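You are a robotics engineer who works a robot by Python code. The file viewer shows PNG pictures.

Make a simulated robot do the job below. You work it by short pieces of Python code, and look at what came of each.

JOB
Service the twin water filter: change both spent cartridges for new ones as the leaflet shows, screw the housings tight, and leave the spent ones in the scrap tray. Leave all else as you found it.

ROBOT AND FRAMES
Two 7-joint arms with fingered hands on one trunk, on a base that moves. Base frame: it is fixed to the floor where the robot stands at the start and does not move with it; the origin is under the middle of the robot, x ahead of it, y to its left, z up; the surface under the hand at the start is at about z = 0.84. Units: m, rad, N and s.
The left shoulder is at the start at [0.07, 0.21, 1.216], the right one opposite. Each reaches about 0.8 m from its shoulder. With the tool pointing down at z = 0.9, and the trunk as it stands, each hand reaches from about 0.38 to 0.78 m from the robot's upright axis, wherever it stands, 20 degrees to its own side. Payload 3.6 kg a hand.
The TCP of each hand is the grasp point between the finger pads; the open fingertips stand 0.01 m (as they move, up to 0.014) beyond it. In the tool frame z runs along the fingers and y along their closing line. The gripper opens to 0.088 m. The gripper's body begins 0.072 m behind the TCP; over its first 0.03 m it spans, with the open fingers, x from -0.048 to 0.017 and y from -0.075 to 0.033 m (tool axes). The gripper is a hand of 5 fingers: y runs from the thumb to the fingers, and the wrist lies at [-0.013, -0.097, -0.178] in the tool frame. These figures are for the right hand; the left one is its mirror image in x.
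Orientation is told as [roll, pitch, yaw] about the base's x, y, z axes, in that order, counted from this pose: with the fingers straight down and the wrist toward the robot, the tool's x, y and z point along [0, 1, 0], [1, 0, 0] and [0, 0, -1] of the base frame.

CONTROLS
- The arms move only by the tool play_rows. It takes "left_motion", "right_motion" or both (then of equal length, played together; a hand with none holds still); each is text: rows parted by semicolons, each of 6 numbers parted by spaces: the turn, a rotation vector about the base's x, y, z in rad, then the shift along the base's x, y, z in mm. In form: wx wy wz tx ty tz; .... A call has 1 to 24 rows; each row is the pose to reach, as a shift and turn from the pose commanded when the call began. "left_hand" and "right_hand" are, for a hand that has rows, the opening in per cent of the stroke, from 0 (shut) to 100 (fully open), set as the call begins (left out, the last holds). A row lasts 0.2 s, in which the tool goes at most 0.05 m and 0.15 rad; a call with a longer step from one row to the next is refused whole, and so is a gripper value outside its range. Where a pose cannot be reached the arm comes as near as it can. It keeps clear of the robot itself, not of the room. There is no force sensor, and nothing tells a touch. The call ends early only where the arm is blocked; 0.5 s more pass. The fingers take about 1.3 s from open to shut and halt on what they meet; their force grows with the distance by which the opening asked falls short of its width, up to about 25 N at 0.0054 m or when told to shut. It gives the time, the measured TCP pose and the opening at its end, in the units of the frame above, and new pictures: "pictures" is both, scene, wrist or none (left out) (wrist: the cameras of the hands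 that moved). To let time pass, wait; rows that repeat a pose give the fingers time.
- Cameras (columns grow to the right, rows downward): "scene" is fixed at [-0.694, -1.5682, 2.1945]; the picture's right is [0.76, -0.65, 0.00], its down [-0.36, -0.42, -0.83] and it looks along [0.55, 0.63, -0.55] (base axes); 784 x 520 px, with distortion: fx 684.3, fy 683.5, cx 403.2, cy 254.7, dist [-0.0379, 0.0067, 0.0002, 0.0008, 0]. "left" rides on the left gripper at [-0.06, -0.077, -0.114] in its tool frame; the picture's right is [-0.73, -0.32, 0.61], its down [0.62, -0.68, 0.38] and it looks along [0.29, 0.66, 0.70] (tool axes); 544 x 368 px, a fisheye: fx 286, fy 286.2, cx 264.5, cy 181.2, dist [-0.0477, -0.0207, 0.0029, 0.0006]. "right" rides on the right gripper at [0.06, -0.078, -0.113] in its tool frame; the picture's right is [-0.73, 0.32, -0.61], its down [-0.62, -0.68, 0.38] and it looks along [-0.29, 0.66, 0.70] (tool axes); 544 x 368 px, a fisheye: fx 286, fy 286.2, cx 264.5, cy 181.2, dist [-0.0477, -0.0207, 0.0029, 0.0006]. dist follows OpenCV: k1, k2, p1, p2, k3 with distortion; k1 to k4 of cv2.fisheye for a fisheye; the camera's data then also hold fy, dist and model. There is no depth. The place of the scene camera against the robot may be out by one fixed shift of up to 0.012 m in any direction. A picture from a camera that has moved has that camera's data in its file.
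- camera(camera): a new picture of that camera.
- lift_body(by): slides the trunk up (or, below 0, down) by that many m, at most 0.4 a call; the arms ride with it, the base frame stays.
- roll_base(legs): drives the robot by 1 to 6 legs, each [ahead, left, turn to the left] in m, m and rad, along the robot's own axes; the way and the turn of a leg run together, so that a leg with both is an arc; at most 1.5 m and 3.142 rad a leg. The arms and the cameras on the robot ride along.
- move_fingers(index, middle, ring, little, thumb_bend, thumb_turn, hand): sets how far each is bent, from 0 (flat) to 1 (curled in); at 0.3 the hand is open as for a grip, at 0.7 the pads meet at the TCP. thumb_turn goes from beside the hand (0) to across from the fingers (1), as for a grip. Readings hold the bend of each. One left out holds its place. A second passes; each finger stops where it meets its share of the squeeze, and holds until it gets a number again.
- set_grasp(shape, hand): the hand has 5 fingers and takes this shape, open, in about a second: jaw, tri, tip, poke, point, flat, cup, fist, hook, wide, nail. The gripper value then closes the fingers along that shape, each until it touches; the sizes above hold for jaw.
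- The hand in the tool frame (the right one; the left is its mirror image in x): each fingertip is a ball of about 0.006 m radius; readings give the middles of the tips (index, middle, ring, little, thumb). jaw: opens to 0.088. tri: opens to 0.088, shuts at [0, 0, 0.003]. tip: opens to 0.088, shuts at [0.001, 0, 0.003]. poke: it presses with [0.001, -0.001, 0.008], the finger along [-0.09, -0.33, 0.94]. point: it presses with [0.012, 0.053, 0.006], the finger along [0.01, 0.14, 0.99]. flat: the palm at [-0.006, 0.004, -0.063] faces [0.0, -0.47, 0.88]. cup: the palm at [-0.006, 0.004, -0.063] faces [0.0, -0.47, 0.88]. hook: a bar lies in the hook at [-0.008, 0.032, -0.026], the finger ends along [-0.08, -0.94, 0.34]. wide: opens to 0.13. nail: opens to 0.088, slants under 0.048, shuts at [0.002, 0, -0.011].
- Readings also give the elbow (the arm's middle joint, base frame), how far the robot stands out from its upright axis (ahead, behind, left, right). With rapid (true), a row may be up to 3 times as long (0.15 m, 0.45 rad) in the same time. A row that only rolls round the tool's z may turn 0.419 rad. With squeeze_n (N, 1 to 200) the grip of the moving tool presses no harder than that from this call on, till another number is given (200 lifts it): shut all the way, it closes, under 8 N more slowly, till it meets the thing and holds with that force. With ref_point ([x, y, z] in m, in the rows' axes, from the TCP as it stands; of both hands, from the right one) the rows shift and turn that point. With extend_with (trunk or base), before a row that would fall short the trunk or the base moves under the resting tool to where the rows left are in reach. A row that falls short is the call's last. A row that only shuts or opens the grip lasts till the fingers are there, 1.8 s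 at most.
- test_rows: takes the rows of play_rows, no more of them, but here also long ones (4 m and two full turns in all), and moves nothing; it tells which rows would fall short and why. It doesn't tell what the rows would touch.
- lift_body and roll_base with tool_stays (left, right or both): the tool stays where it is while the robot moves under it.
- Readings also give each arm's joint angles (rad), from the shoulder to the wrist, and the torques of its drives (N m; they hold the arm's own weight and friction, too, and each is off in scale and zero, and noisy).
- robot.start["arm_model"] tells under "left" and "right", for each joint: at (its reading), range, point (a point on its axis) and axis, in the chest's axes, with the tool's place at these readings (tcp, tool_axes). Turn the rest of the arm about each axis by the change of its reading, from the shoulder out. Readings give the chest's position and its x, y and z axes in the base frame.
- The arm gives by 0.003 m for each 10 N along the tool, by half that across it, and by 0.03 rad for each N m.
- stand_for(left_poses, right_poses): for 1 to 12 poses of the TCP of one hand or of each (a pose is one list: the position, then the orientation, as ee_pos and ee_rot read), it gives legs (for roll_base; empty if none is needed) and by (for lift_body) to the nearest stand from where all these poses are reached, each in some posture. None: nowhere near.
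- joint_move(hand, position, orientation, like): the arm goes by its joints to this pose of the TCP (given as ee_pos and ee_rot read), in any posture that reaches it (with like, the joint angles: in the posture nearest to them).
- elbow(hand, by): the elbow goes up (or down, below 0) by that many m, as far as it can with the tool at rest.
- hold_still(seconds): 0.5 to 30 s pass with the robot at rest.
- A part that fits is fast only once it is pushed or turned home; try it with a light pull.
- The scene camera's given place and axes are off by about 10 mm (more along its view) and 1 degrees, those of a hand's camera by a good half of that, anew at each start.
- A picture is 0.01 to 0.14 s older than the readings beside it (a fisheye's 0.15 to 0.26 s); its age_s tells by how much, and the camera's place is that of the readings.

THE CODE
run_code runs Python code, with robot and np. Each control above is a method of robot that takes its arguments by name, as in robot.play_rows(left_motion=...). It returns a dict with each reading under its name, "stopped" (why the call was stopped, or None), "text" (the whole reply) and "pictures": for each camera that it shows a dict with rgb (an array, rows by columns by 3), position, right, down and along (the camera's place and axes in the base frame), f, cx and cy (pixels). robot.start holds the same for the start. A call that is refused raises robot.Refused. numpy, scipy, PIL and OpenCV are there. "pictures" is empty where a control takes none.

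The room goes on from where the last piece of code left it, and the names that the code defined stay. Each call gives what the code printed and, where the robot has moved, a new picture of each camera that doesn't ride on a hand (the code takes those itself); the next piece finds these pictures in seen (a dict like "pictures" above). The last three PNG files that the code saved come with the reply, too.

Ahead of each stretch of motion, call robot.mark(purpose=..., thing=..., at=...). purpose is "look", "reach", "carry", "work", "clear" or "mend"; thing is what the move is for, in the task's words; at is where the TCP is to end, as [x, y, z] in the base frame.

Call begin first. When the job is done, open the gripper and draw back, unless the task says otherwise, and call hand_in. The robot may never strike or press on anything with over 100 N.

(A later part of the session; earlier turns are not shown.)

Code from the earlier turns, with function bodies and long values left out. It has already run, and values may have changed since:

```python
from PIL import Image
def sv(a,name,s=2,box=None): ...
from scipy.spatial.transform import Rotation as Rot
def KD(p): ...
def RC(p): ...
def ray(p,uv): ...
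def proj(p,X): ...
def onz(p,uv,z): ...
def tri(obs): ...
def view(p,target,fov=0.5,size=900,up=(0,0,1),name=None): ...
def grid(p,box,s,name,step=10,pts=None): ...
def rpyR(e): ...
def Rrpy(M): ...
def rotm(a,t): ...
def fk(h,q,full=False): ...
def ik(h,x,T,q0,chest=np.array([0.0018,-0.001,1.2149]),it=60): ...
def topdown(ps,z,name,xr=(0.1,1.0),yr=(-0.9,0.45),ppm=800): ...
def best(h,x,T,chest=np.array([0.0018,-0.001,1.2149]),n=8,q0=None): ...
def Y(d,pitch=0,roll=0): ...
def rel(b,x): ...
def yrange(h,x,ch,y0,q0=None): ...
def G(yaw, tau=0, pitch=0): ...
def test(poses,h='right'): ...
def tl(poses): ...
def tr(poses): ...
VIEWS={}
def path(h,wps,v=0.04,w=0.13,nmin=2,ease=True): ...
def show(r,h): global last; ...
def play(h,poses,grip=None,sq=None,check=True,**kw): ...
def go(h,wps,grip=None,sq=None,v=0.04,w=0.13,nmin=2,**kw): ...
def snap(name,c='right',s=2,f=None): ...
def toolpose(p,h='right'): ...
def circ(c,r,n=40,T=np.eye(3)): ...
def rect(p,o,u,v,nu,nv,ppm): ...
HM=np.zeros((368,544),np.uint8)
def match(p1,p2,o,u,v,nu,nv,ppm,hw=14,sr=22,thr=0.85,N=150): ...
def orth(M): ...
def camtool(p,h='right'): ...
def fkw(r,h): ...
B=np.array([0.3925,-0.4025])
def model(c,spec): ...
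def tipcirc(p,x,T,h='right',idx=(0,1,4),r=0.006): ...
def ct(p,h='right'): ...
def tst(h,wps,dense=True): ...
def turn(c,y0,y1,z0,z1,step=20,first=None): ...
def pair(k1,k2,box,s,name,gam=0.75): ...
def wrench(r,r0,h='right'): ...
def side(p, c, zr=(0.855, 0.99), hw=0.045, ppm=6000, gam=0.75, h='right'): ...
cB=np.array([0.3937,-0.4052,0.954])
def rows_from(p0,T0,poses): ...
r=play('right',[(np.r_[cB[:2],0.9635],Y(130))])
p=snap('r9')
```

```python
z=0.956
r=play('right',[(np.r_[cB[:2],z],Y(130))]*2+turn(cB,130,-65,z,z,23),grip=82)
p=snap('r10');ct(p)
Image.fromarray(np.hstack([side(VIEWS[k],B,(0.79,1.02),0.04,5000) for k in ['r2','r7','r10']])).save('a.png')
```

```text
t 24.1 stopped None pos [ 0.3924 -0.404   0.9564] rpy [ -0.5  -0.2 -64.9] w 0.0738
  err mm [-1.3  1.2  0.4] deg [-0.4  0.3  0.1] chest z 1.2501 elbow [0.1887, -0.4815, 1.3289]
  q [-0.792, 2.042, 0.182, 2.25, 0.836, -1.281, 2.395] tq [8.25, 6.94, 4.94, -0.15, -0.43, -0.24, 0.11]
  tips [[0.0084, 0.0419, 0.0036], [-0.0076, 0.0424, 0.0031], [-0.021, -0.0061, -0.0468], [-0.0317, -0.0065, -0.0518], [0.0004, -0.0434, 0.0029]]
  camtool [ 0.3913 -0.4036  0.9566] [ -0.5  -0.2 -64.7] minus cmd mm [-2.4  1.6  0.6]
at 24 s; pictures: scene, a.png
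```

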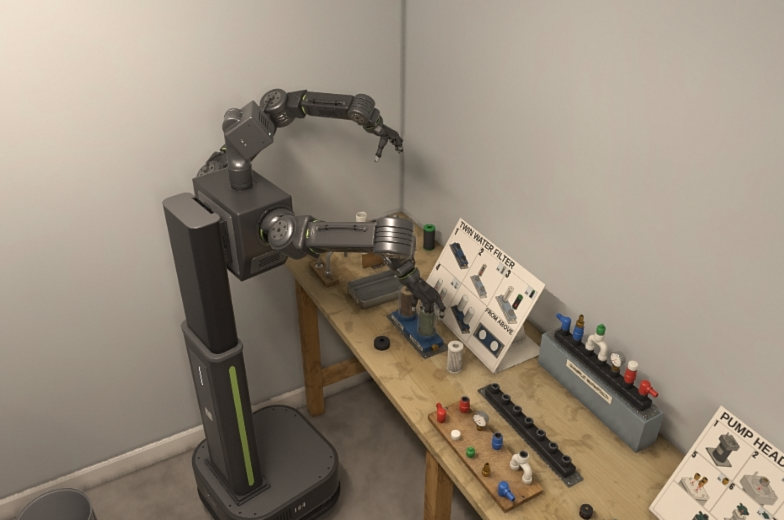

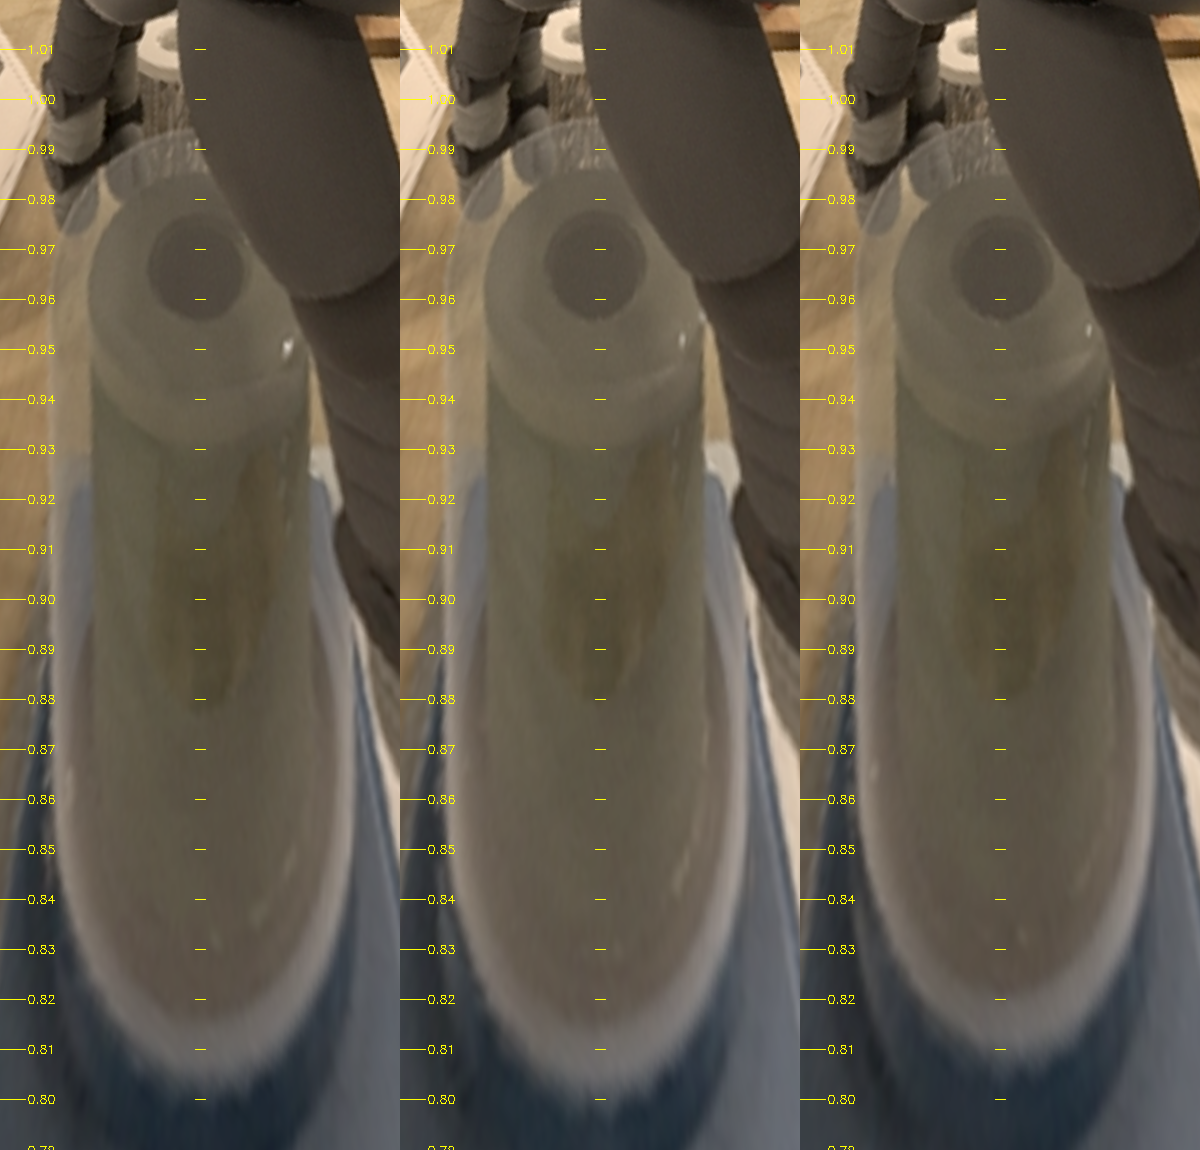

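```python
cB=np.array([0.3940,-0.4052,0.954])
r=play('right',[(np.r_[cB[:2],0.956],Y(-65))]*4+turn(cB,-65,130,0.956,0.963,21),grip=0)
p=snap('r11');ct(p);print(wrench(r,VIEWS['r5']['r']))
pair('r8','r11',(100,160,330,330),4,'a.png')
```

```text
t 28.5 stopped None pos [ 0.3928 -0.405   0.9596] rpy [ -0.1  -0.3 129.9] w 0.0413
  err mm [-1.2  0.2 -3.4] deg [ 0.3  0.1 -0.1] chest z 1.252 elbow [0.238, -0.4579, 1.3298]
  q [-0.984, 2.194, 0.195, 1.475, -0.466, 1.272, 0.641] tq [14.97, 7.69, 6.59, -3.41, 0.61, 0.89, 0.06]
  tips [[0.0086, 0.0301, 0.0038], [-0.0066, 0.0306, 0.004], [-0.0213, -0.0035, -0.0555], [-0.0305, -0.0045, -0.0586], [0.0004, -0.031, 0.0029]]
  camtool [ 0.391  -0.4044  0.9599] [ -0.1  -0.3 130.1] minus cmd mm [-3.   0.8 -3.1]
[10.58 -1.91  1.95  0.44  1.63  0.48]
at 29 s; pictures: scene, a.png
```

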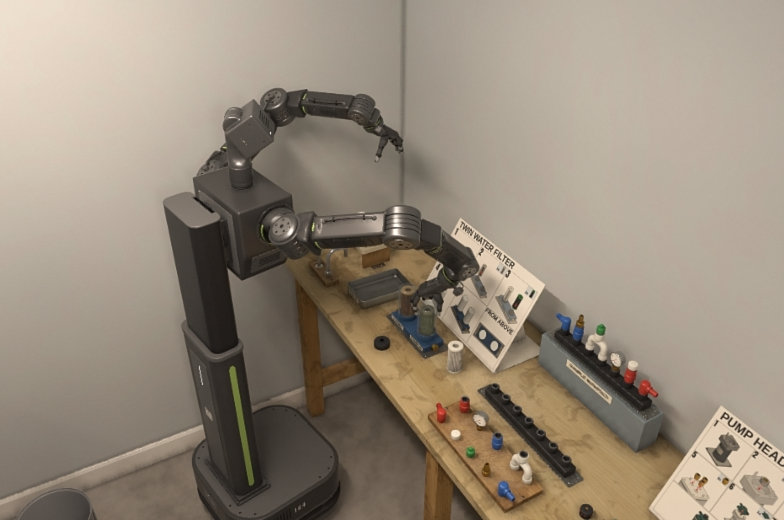

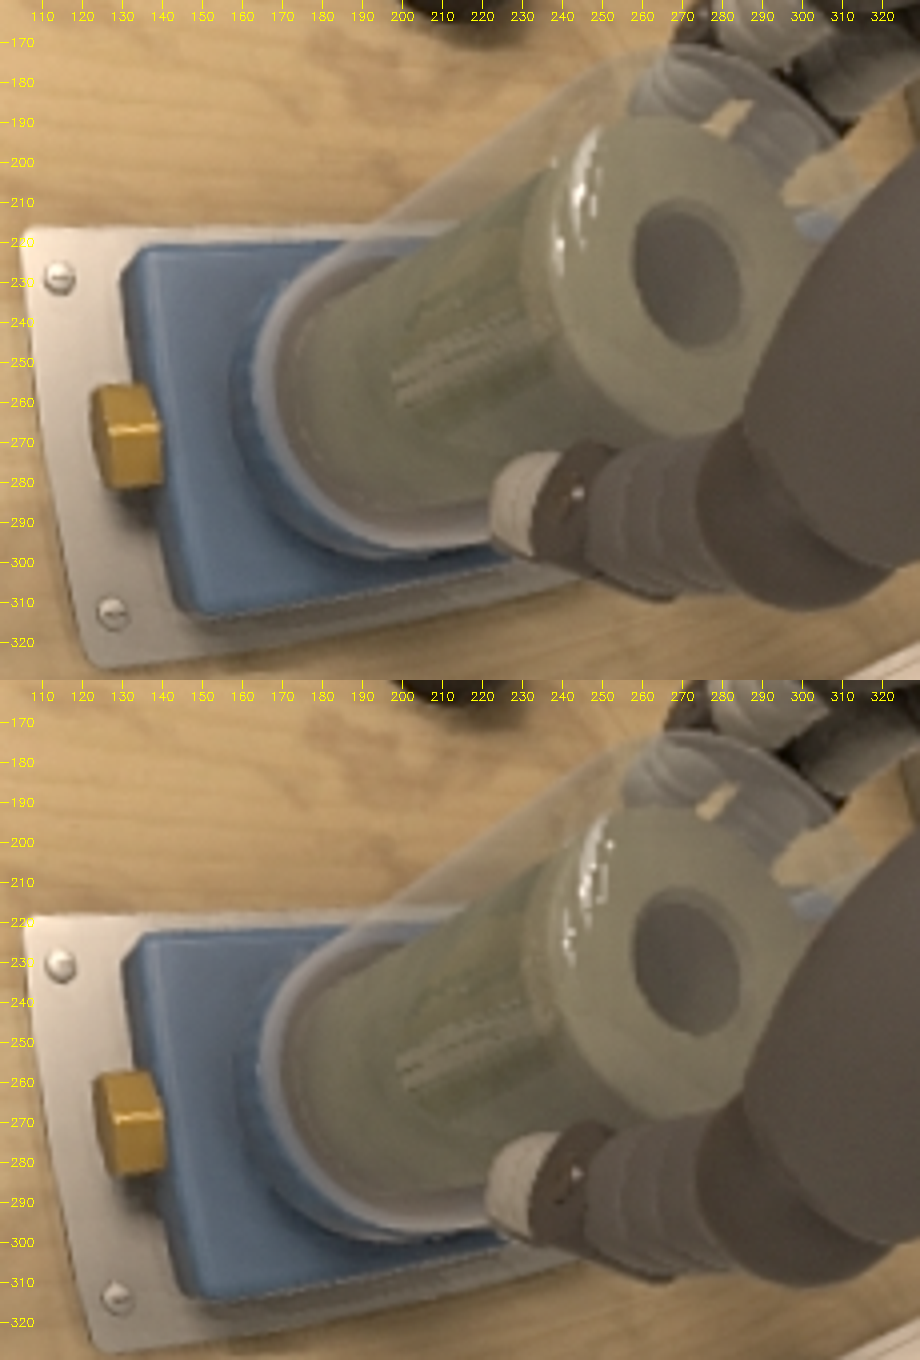

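```python
def stroke(c,z,dz,y0=-65,y1=130,tag=None):
    play('right',[(np.r_[c[:2],z],Y(y1))]*2+turn(c,y1,y0,z,z,23),grip=82)
    if tag: snap(tag+'a')
    r=play('right',[(np.r_[c[:2],z],Y(y0))]*4+turn(c,y0,y1,z,z+dz,21),grip=0)
    if tag: ct(snap(tag+'b'))
    return r
cB=np.array([0.3930,-0.4052,0.954])
r=stroke(cB,0.9575,0.007,tag='s4');print(wrench(r,VIEWS['r5']['r']))
pair('r8','s4b',(100,160,330,330),4,'a.png')
Image.fromarray(np.hstack([side(VIEWS[k],B,(0.79,1.02),0.04,5000) for k in ['r2','r10','s4a']])).save('b.png')
```

```text
t 31.6 stopped None pos [ 0.3918 -0.4045  0.9572] rpy [ -0.2  -0.2 -64.9] w 0.0723
  err mm [-1.2  0.7 -0.3] deg [-0.3  0.1  0.1] chest z 1.2486 elbow [0.1922, -0.4825, 1.3315]
  q [-0.766, 2.049, 0.161, 2.257, 0.845, -1.276, 2.395] tq [7.98, 7.19, 4.93, -0.24, -0.31, -0.23, 0.05]
  tips [[0.0078, 0.0417, 0.0036], [-0.0072, 0.0416, 0.0032], [-0.0212, -0.0061, -0.0461], [-0.0308, -0.0072, -0.0529], [0.0001, -0.0431, 0.0022]]
t 35.8 stopped None pos [ 0.3933 -0.4038  0.9601] rpy [ -0.2  -0.5 130.2] w 0.0419
  err mm [ 0.3  1.4 -4.4] deg [0.5 0.2 0.2] chest z 1.2529 elbow [0.2409, -0.454, 1.3324]
  q [-0.979, 2.203, 0.188, 1.477, -0.456, 1.274, 0.634] tq [14.72, 7.43, 5.41, -1.87, 0.69, 1.74, 0.21]
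  tips [[0.0077, 0.0317, 0.0036], [-0.0084, 0.0299, 0.0028], [-0.0206, -0.0051, -0.0541], [-0.0311, -0.0051, -0.0587], [0.0003, -0.0309, 0.0032]]
  camtool [ 0.3926 -0.4026  0.9619] [ -0.2  -0.4 130.3] minus cmd mm [-0.4  2.6 -2.6]
[2.6  0.21 5.4  0.05 0.79 0.28]
at 36 s; pictures: scene, a.png, b.png
```

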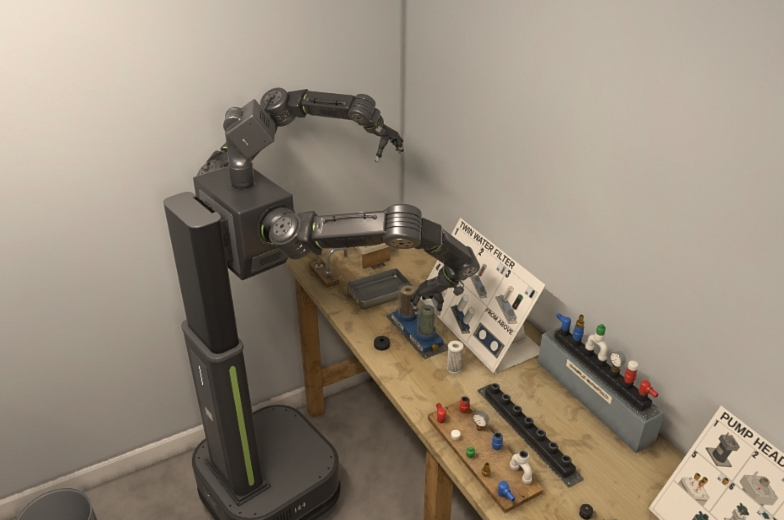

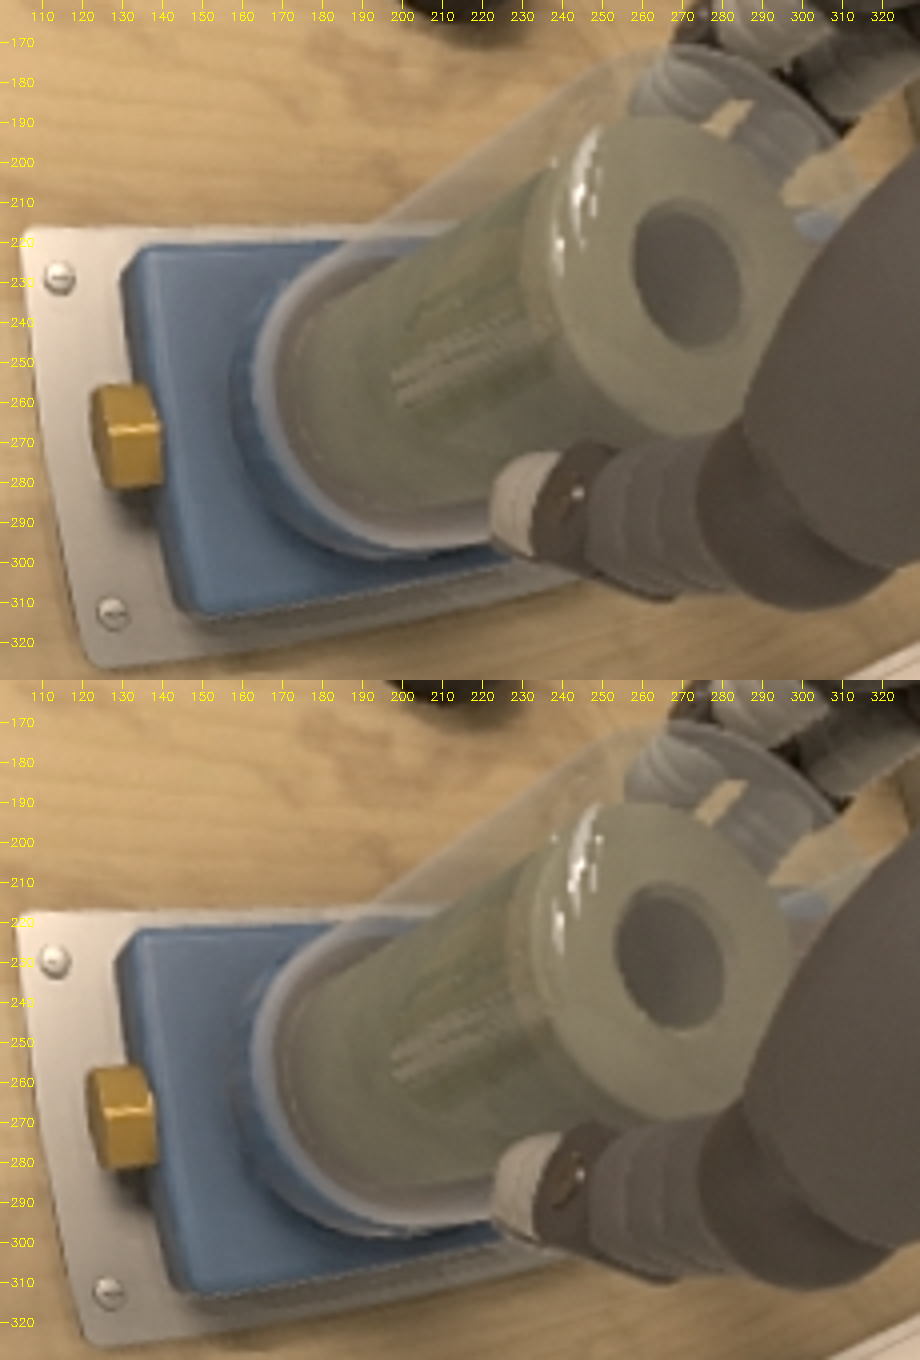

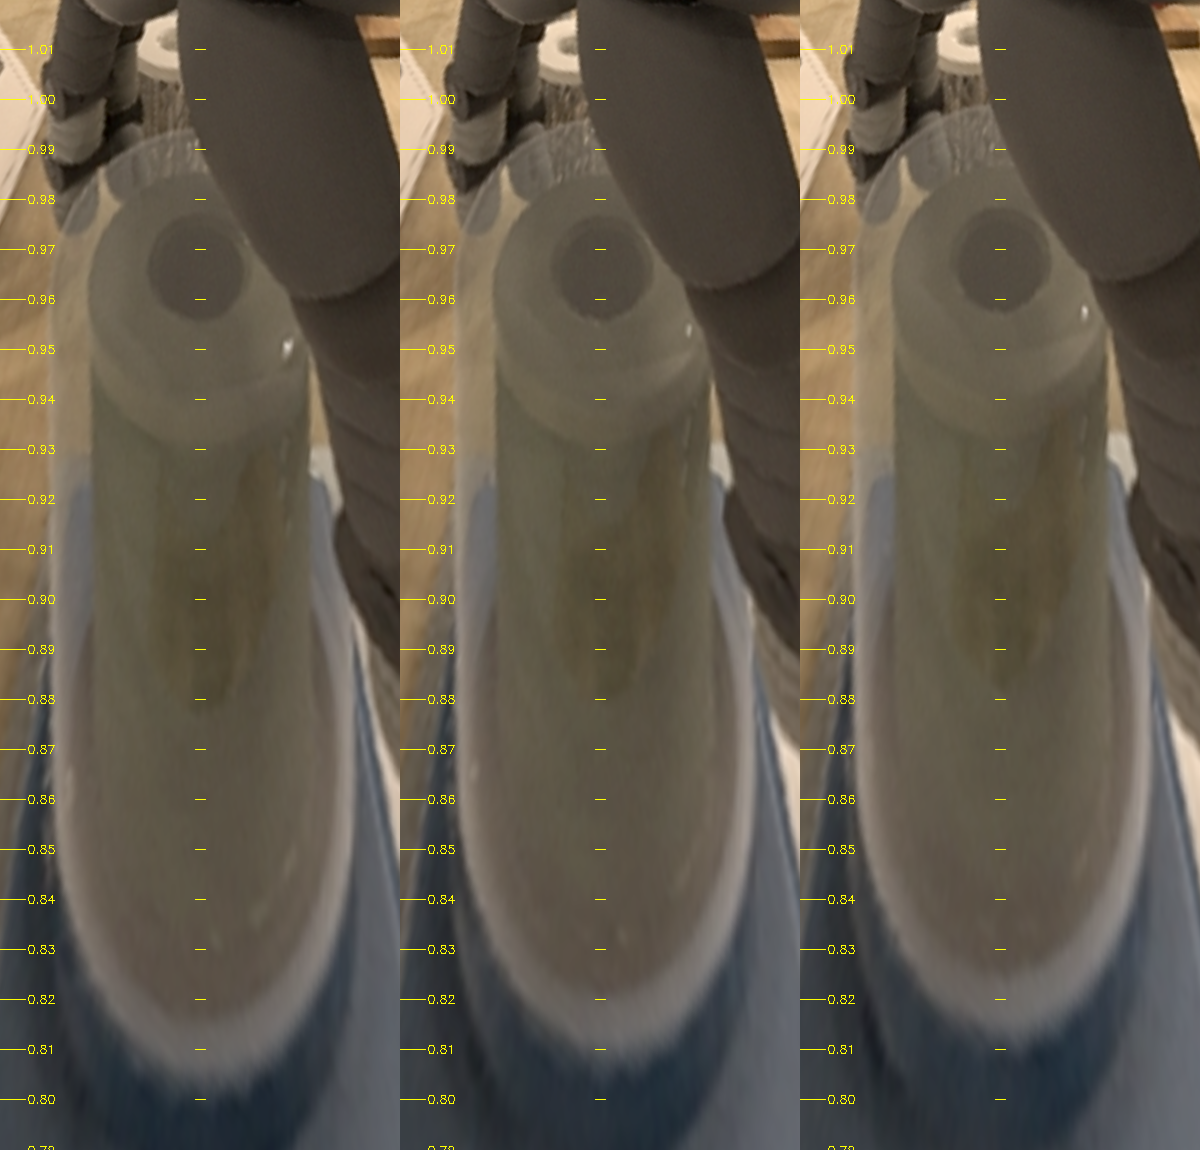

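```python
r=stroke(cB,0.9585,0.007,tag='s5');print(wrench(r,VIEWS['r5']['r']))
pair('r8','s5b',(100,160,330,330),4,'a.png')
Image.fromarray(np.hstack([side(VIEWS[k],B,(0.79,1.02),0.04,5000) for k in ['r2','s4a','s5a']])).save('b.png')
```

```text
t 39.0 stopped None pos [ 0.3922 -0.4028  0.9585] rpy [ -0.1  -0.1 -64.9] w 0.072
  err mm [-0.8  2.4  0. ] deg [-0.1  0.   0.1] chest z 1.2504 elbow [0.1945, -0.4784, 1.3344]
  q [-0.77, 2.053, 0.159, 2.255, 0.841, -1.265, 2.402] tq [8.88, 6.51, 4.88, -0.19, -0.33, -0.27, 0.12]
  tips [[0.0078, 0.0413, 0.0024], [-0.0077, 0.0432, 0.0041], [-0.0206, -0.0062, -0.0464], [-0.0305, -0.0068, -0.052], [-0.0004, -0.0434, 0.0022]]
t 43.6 stopped None pos [ 0.3928 -0.4044  0.9627] rpy [ -0.3  -0.3 130.1] w 0.0416
  err mm [-0.2  0.8 -2.8] deg [ 0.5 -0.   0.1] chest z 1.2517 elbow [0.2395, -0.4536, 1.3375]
  q [-0.96, 2.215, 0.161, 1.484, -0.436, 1.267, 0.621] tq [14.88, 8.01, 6.53, -2.97, 0.73, 1.37, 0.17]
  tips [[0.0084, 0.0303, 0.0028], [-0.0088, 0.0317, 0.004], [-0.0207, -0.0047, -0.0538], [-0.03, -0.0059, -0.0591], [-0.0003, -0.0306, 0.0026]]
  camtool [ 0.3927 -0.4038  0.9632] [ -0.4  -0.3 130.2] minus cmd mm [-0.3  1.4 -2.3]
[10.26 -1.05  3.06  0.39  1.96  0.57]
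at 44 s; pictures: scene, a.png, b.png
```

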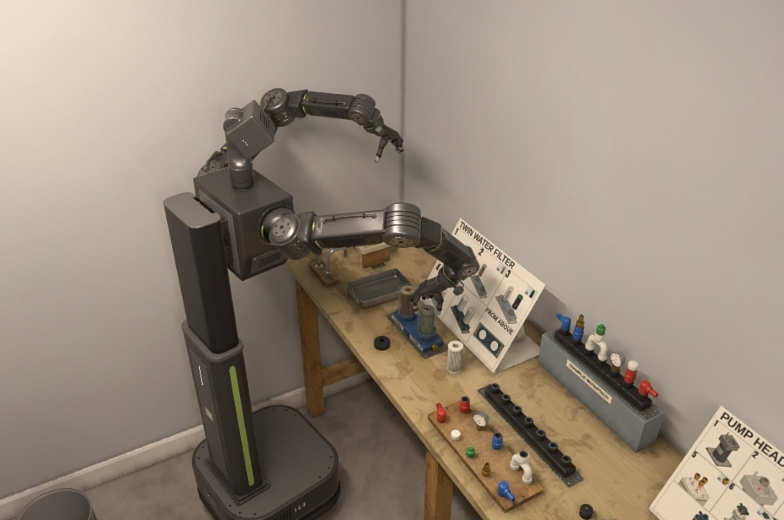

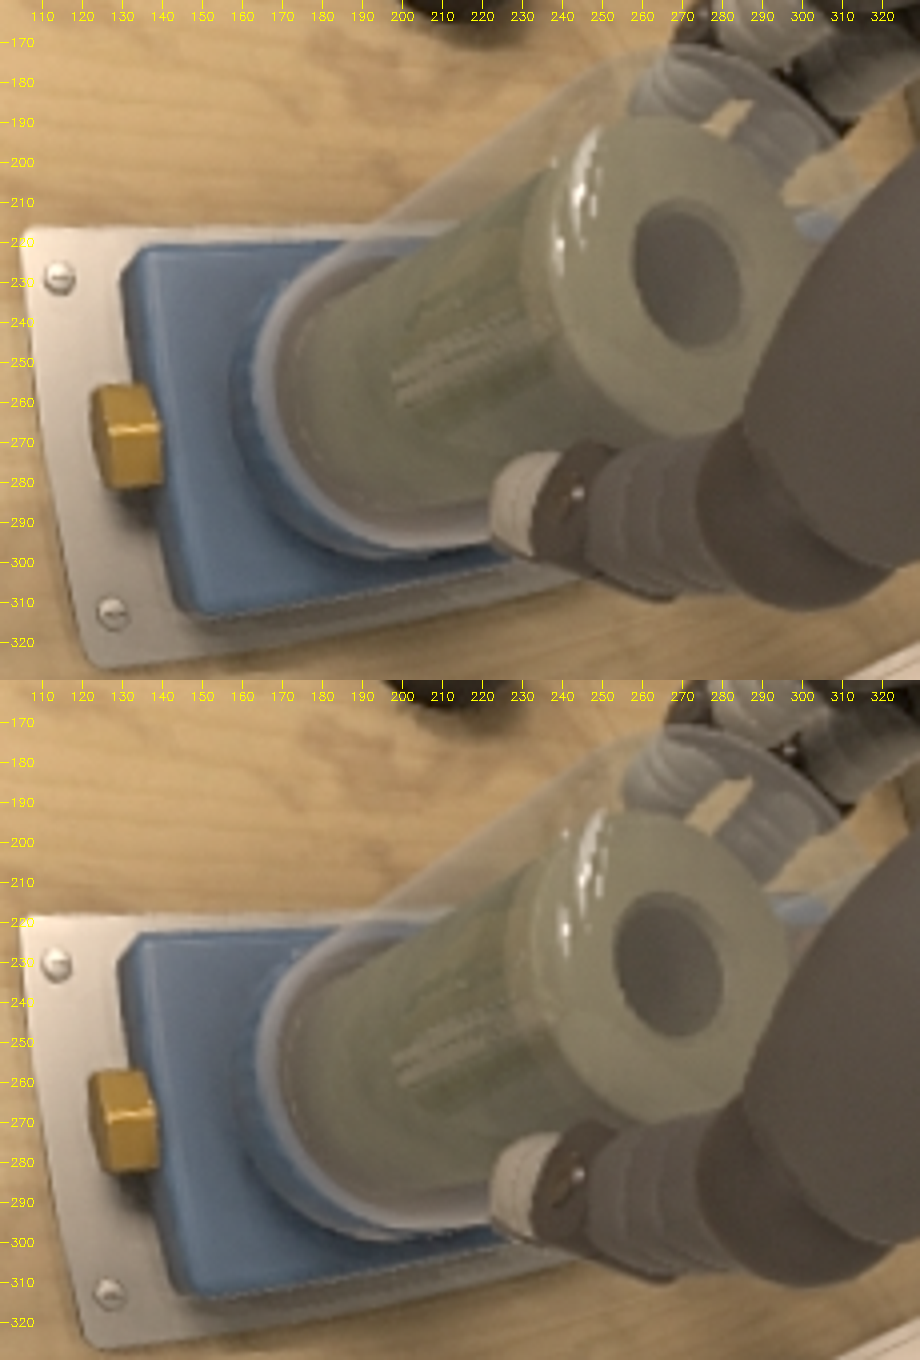

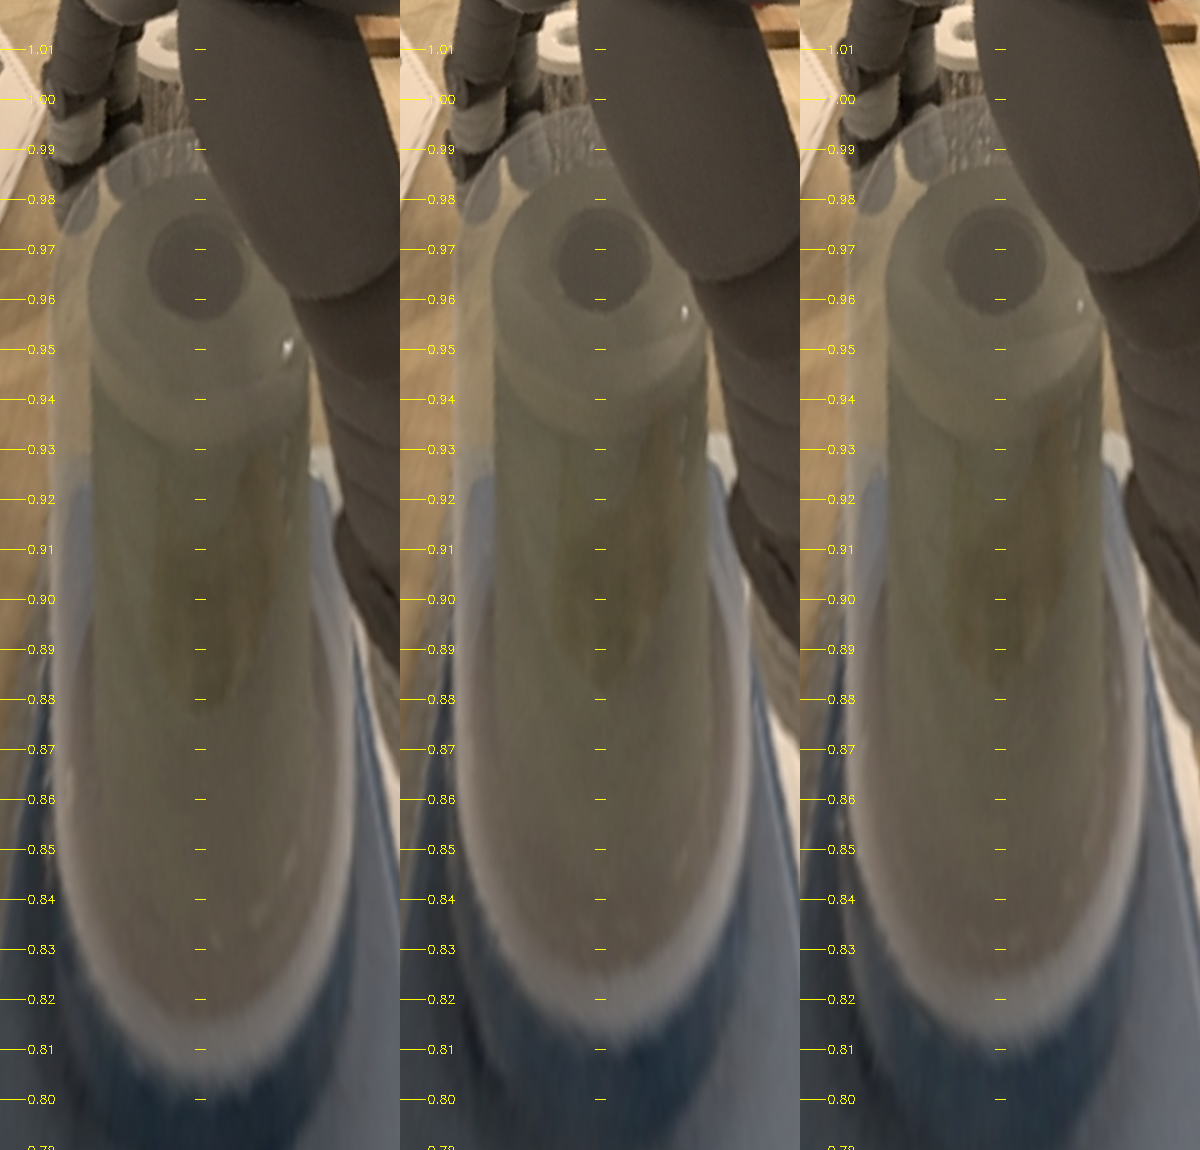

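```python
r=stroke(cB,0.9597,0.008,tag='s6');print(wrench(r,VIEWS['r5']['r']))
pair('s5b','s6b',(100,160,330,330),4,'a.png')
Image.fromarray(np.hstack([side(VIEWS[k],B,(0.79,1.02),0.04,5000) for k in ['r2','s5a','s6a']])).save('b.png')
```

```text
t 46.6 stopped None pos [ 0.3917 -0.4036  0.9599] rpy [ -0.5   0.1 -64.9] w 0.0712
  err mm [-1.3  1.6  0.2] deg [-0.1  0.4  0.1] chest z 1.2477 elbow [0.1885, -0.4839, 1.3324]
  q [-0.764, 2.03, 0.175, 2.255, 0.85, -1.286, 2.368] tq [7.94, 7.34, 5.08, -0.2, -0.34, -0.22, 0.04]
  tips [[0.0067, 0.0417, 0.004], [-0.0068, 0.0416, 0.0028], [-0.0207, -0.0054, -0.0471], [-0.0311, -0.0062, -0.052], [0.0003, -0.0428, 0.0014]]
t 51.5 stopped None pos [ 0.3914 -0.4045  0.9691] rpy [ -0.3  -0.5 130. ] w 0.0421
  err mm [-1.6  0.7  1.4] deg [0.6 0.  0. ] chest z 1.2507 elbow [0.2364, -0.4556, 1.3353]
  q [-0.948, 2.192, 0.183, 1.484, -0.464, 1.29, 0.649] tq [11.65, 5.82, 4.04, -1.67, 0.19, 0.55, 0.12]
  tips [[0.0073, 0.0308, 0.0037], [-0.0077, 0.0305, 0.003], [-0.0213, -0.005, -0.0548], [-0.0305, -0.005, -0.0589], [0.0005, -0.0321, 0.0029]]
  camtool [ 0.3903 -0.4029  0.9684] [ -0.3  -0.3 130. ] minus cmd mm [-2.7  2.3  0.7]
[ 2.65 -0.27 -4.84  0.07  0.48  0.12]
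at 51 s; pictures: scene, a.png, b.png
```

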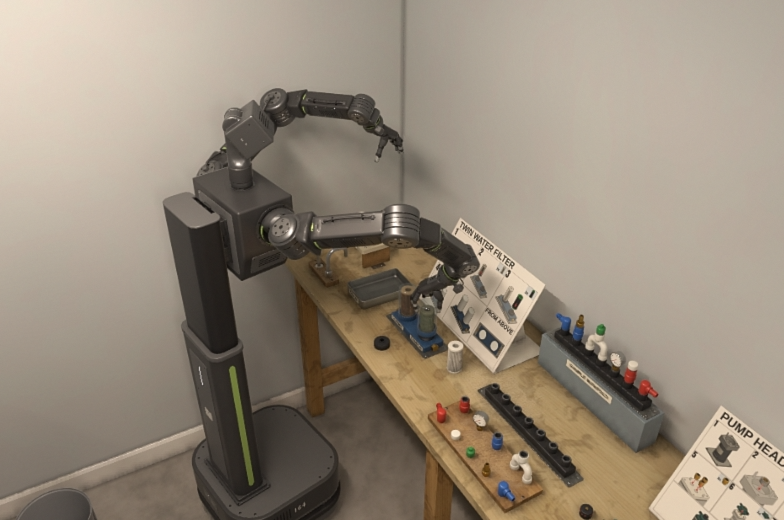

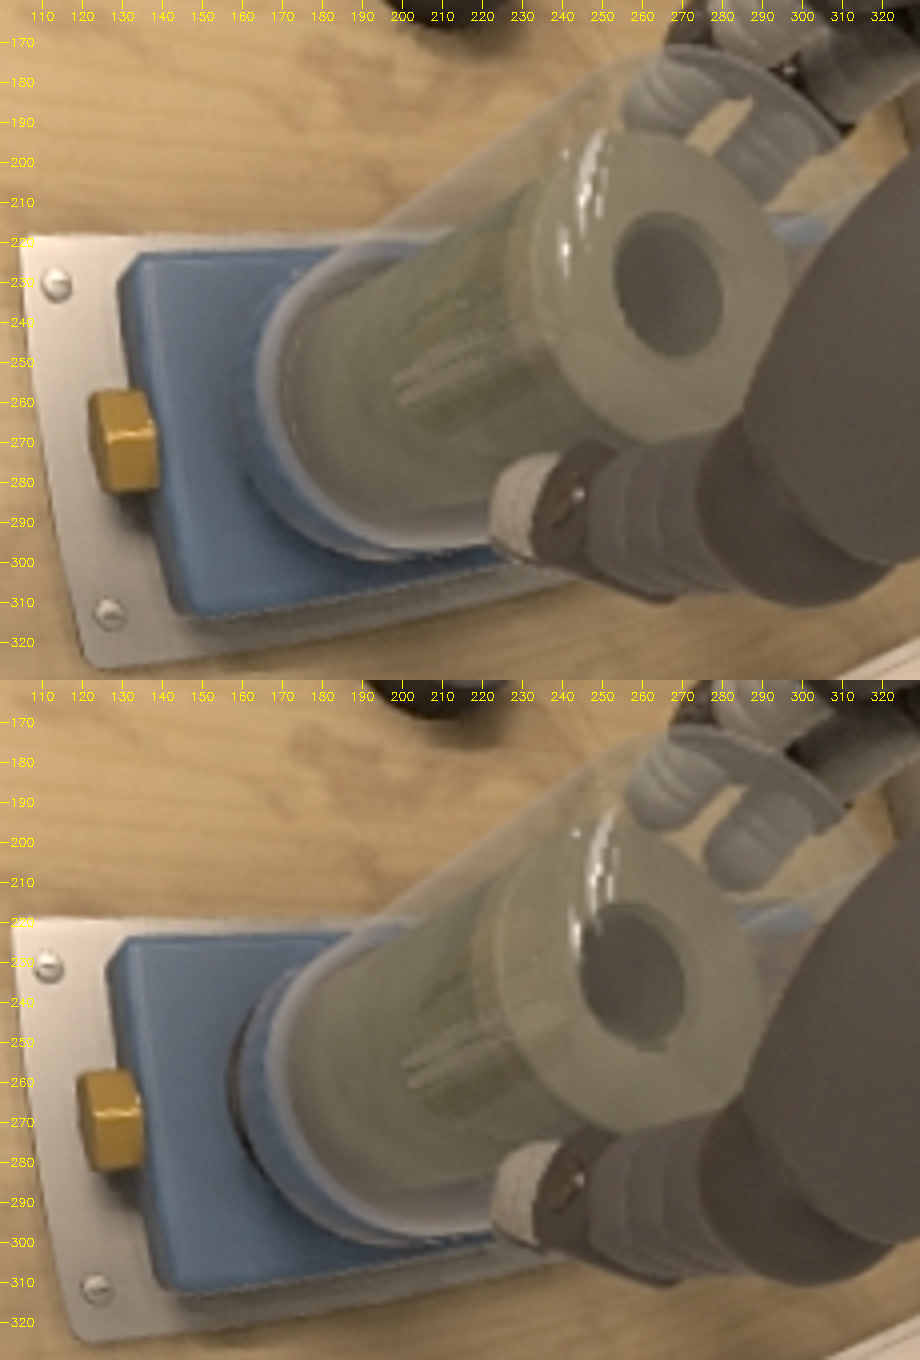

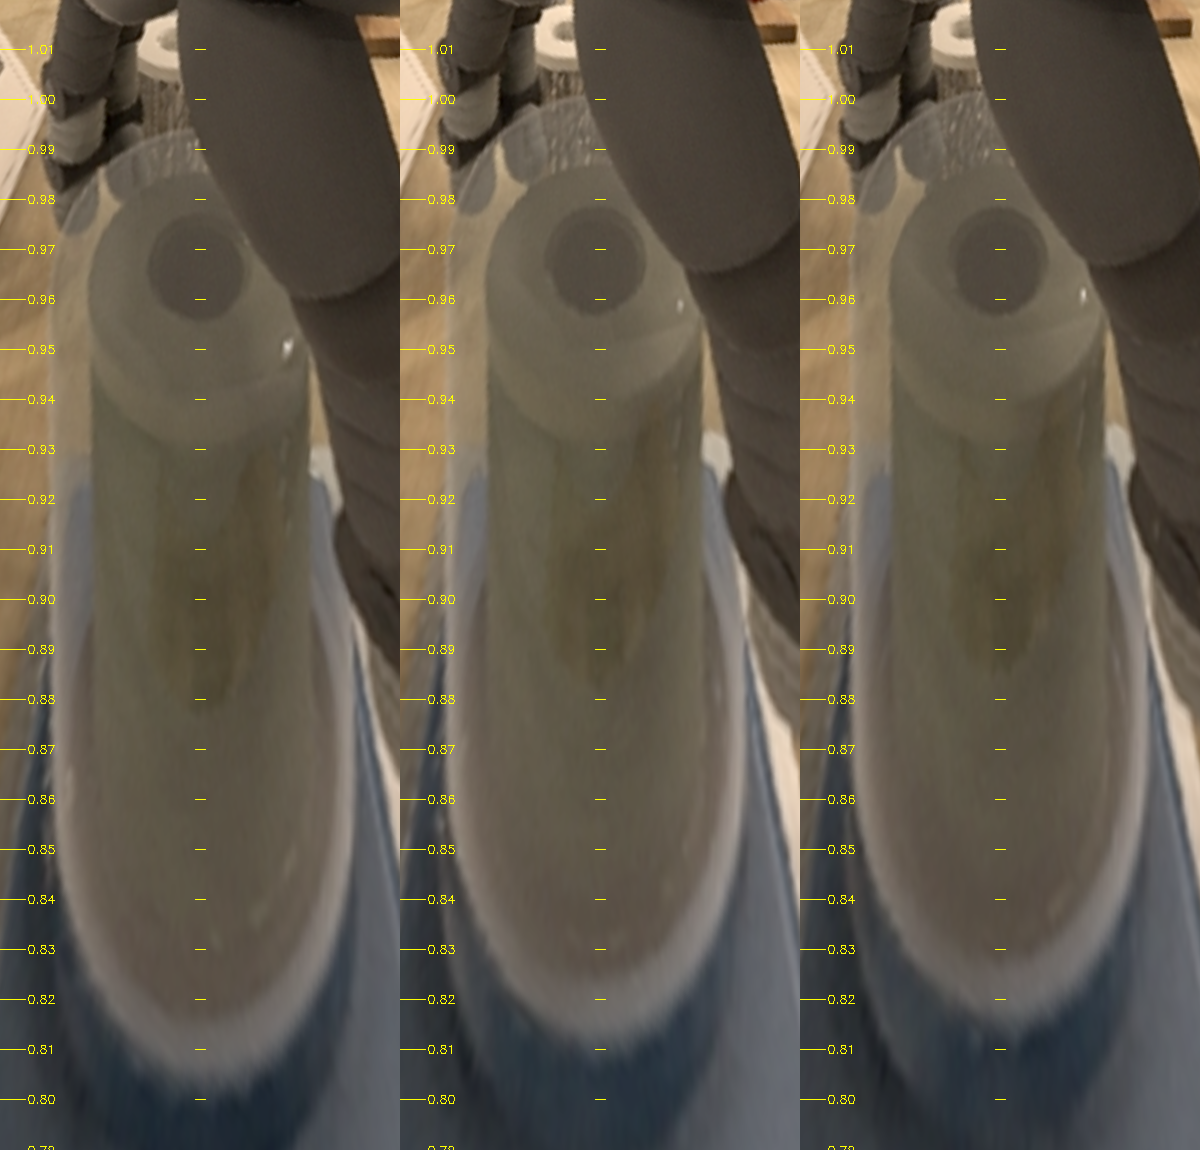

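```python
spec=[(0.0215,0.9665),(0.009,0.9665),(0.0275,0.868)]
B=np.array([0.392,-0.403])
ims=[]
for k in ['s5b','s6b']:
    p=VIEWS[k];x,T=camtool(p)
    pts=np.vstack([model(B,spec),circ(x+T@[0,0,0.078],0.0285,48,T),circ(x+T@[0,0,-0.012],0.0285,48,T)])
    ims.append(grid(p,(100,160,330,330),4,None,pts=pts))
Image.fromarray(np.vstack(ims)).save('a.png')
Image.fromarray(np.hstack([side(VIEWS[k],B,(0.79,1.02),0.04,5000) for k in ['r5','s5b','s6b']])).save('b.png')
```

```text
at 51 s; pictures: a.png, b.png
```

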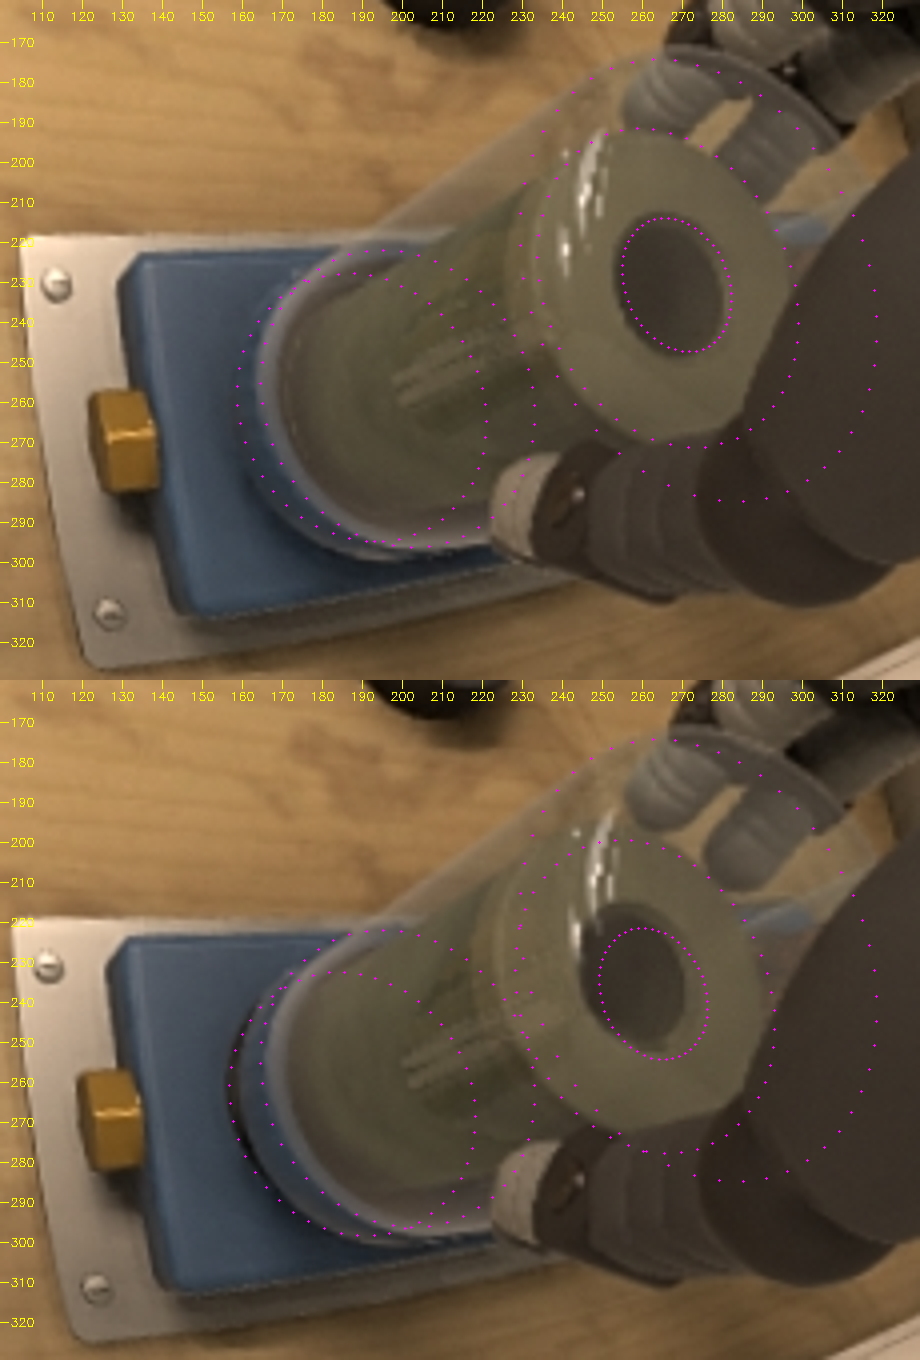

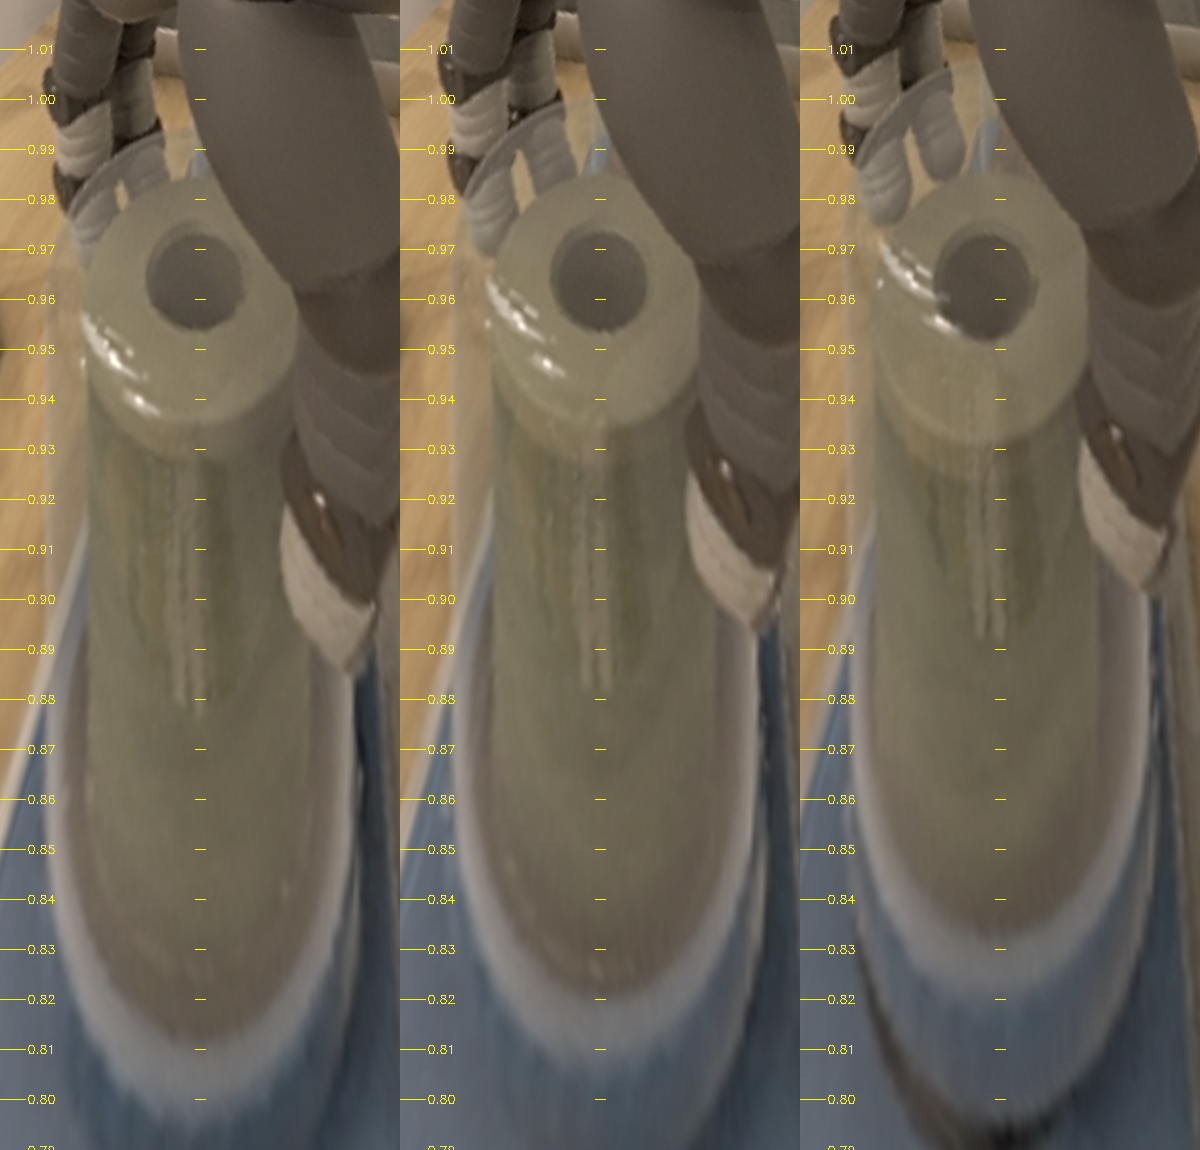

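```python
V=VIEWS
print('screw RF',tri([(V['r0'],(127,274)),(V['r4'],(177.5,340)),(V['r5'],(113.5,227.5))]))
print('screw RR',tri([(V['r0'],(155.5,243)),(V['r5'],(126.5,312))]))
print('screw LF',tri([(V['r0'],(38.3,161.5)),(V['r4'],(91.3,106.5)),(V['r1'],(2.7,269.7))]))
print('disc',tri([(V['r0'],(36.6,253.8)),(V['r4'],(24.5,242)),(V['r5'],(219,135))]))
print('A top',tri([(V['r0'],(74.6,129.3)),(V['r1'],(35.3,215)),(V['r4'],(193.6,52)),(V['r2'],(48,314.5))]))
print('B top',tri([(V['r0'],(133,203.8)),(V['r1'],(221.7,262)),(V['r4'],(275.5,229)),(V['r5'],(271.7,227)),(V['r10'],(275.5,228))]))
for k in V: 
    if k[0]!='l': V[k]['mask']=HM
m=match(V['r0'],V['r5'],np.array([0.36,-0.3,0.84]),np.array([0,-1.,0]),np.array([-1.,0,0]),450,260,1500,hw=20,sr=20,thr=0.8)
Xs=np.array([tri([(V['r0'],a),(V['r5'],b)])[0] for a,b in m]);print(Xs[:20])
topdown([V['r0'],V['r5']],0.84,'a.png',(0.12,0.5),(-0.75,-0.15),1500)
cB2=np.array([0.3935,-0.4052])
for y1,y2 in [(100,40),(80,30),(110,60),(60,20)]:
    print(y1,y2,tst('right',[(np.r_[cB2,1.068],Y(y1)),((0.34,-0.47,1.06),Y((y1+y2)/2)),((0.275,-0.55,0.99),Y(y2)),((0.27,-0.555,0.935),Y(y2))]))
```

```text
screw RF (array([ 0.3488, -0.4515,  0.8418]), [0.0015, 0.0006, 0.0009])
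screw RR (array([ 0.4169, -0.4632,  0.8394]), [0.001, 0.001])
screw LF (array([ 0.3873, -0.2303,  0.8363]), [0.0026, 0.003, 0.0006])
disc (array([ 0.2794, -0.3283,  0.8593]), [0.0024, 0.0024, 0.0004])
A top (array([ 0.4129, -0.2897,  0.9634]), [0.0014, 0.0004, 0.0021, 0.0008])
B top (array([ 0.3921, -0.4029,  0.966 ]), [0.0007, 0.0004, 0.0007, 0.0016, 0.0005])
[[ 0.2816 -0.3539  0.841 ]
 [ 0.3122 -0.3527  0.8432]
 [ 0.3154 -0.3415  0.8436]
 [ 0.3005 -0.3497  0.8436]
 [ 0.3259 -0.4606  0.8424]
 [ 0.2731 -0.3523  0.8399]
 [ 0.2803 -0.4613  0.8398]
 [ 0.2648 -0.3468  0.8408]
 [ 0.2567 -0.3333  0.8571]
 [ 0.2457 -0.4781  0.8394]
 [ 0.3067 -0.3753  0.8399]
 [ 0.275  -0.3643  0.8395]
 [ 0.2688 -0.4168  0.8398]
 [ 0.2602 -0.3416  0.8557]
 [ 0.3148 -0.3705  0.8398]
 [ 0.2856 -0.4447  0.8399]
 [ 0.263  -0.476   0.8396]
 [ 0.2624 -0.3541  0.8389]
 [ 0.3243 -0.3697  0.8395]
 [ 0.2709 -0.4507  0.8396]]
100 40 ok
80 30 ok
110 60 ok
60 20 ok
at 51 s; pictures: scene, a.png
```

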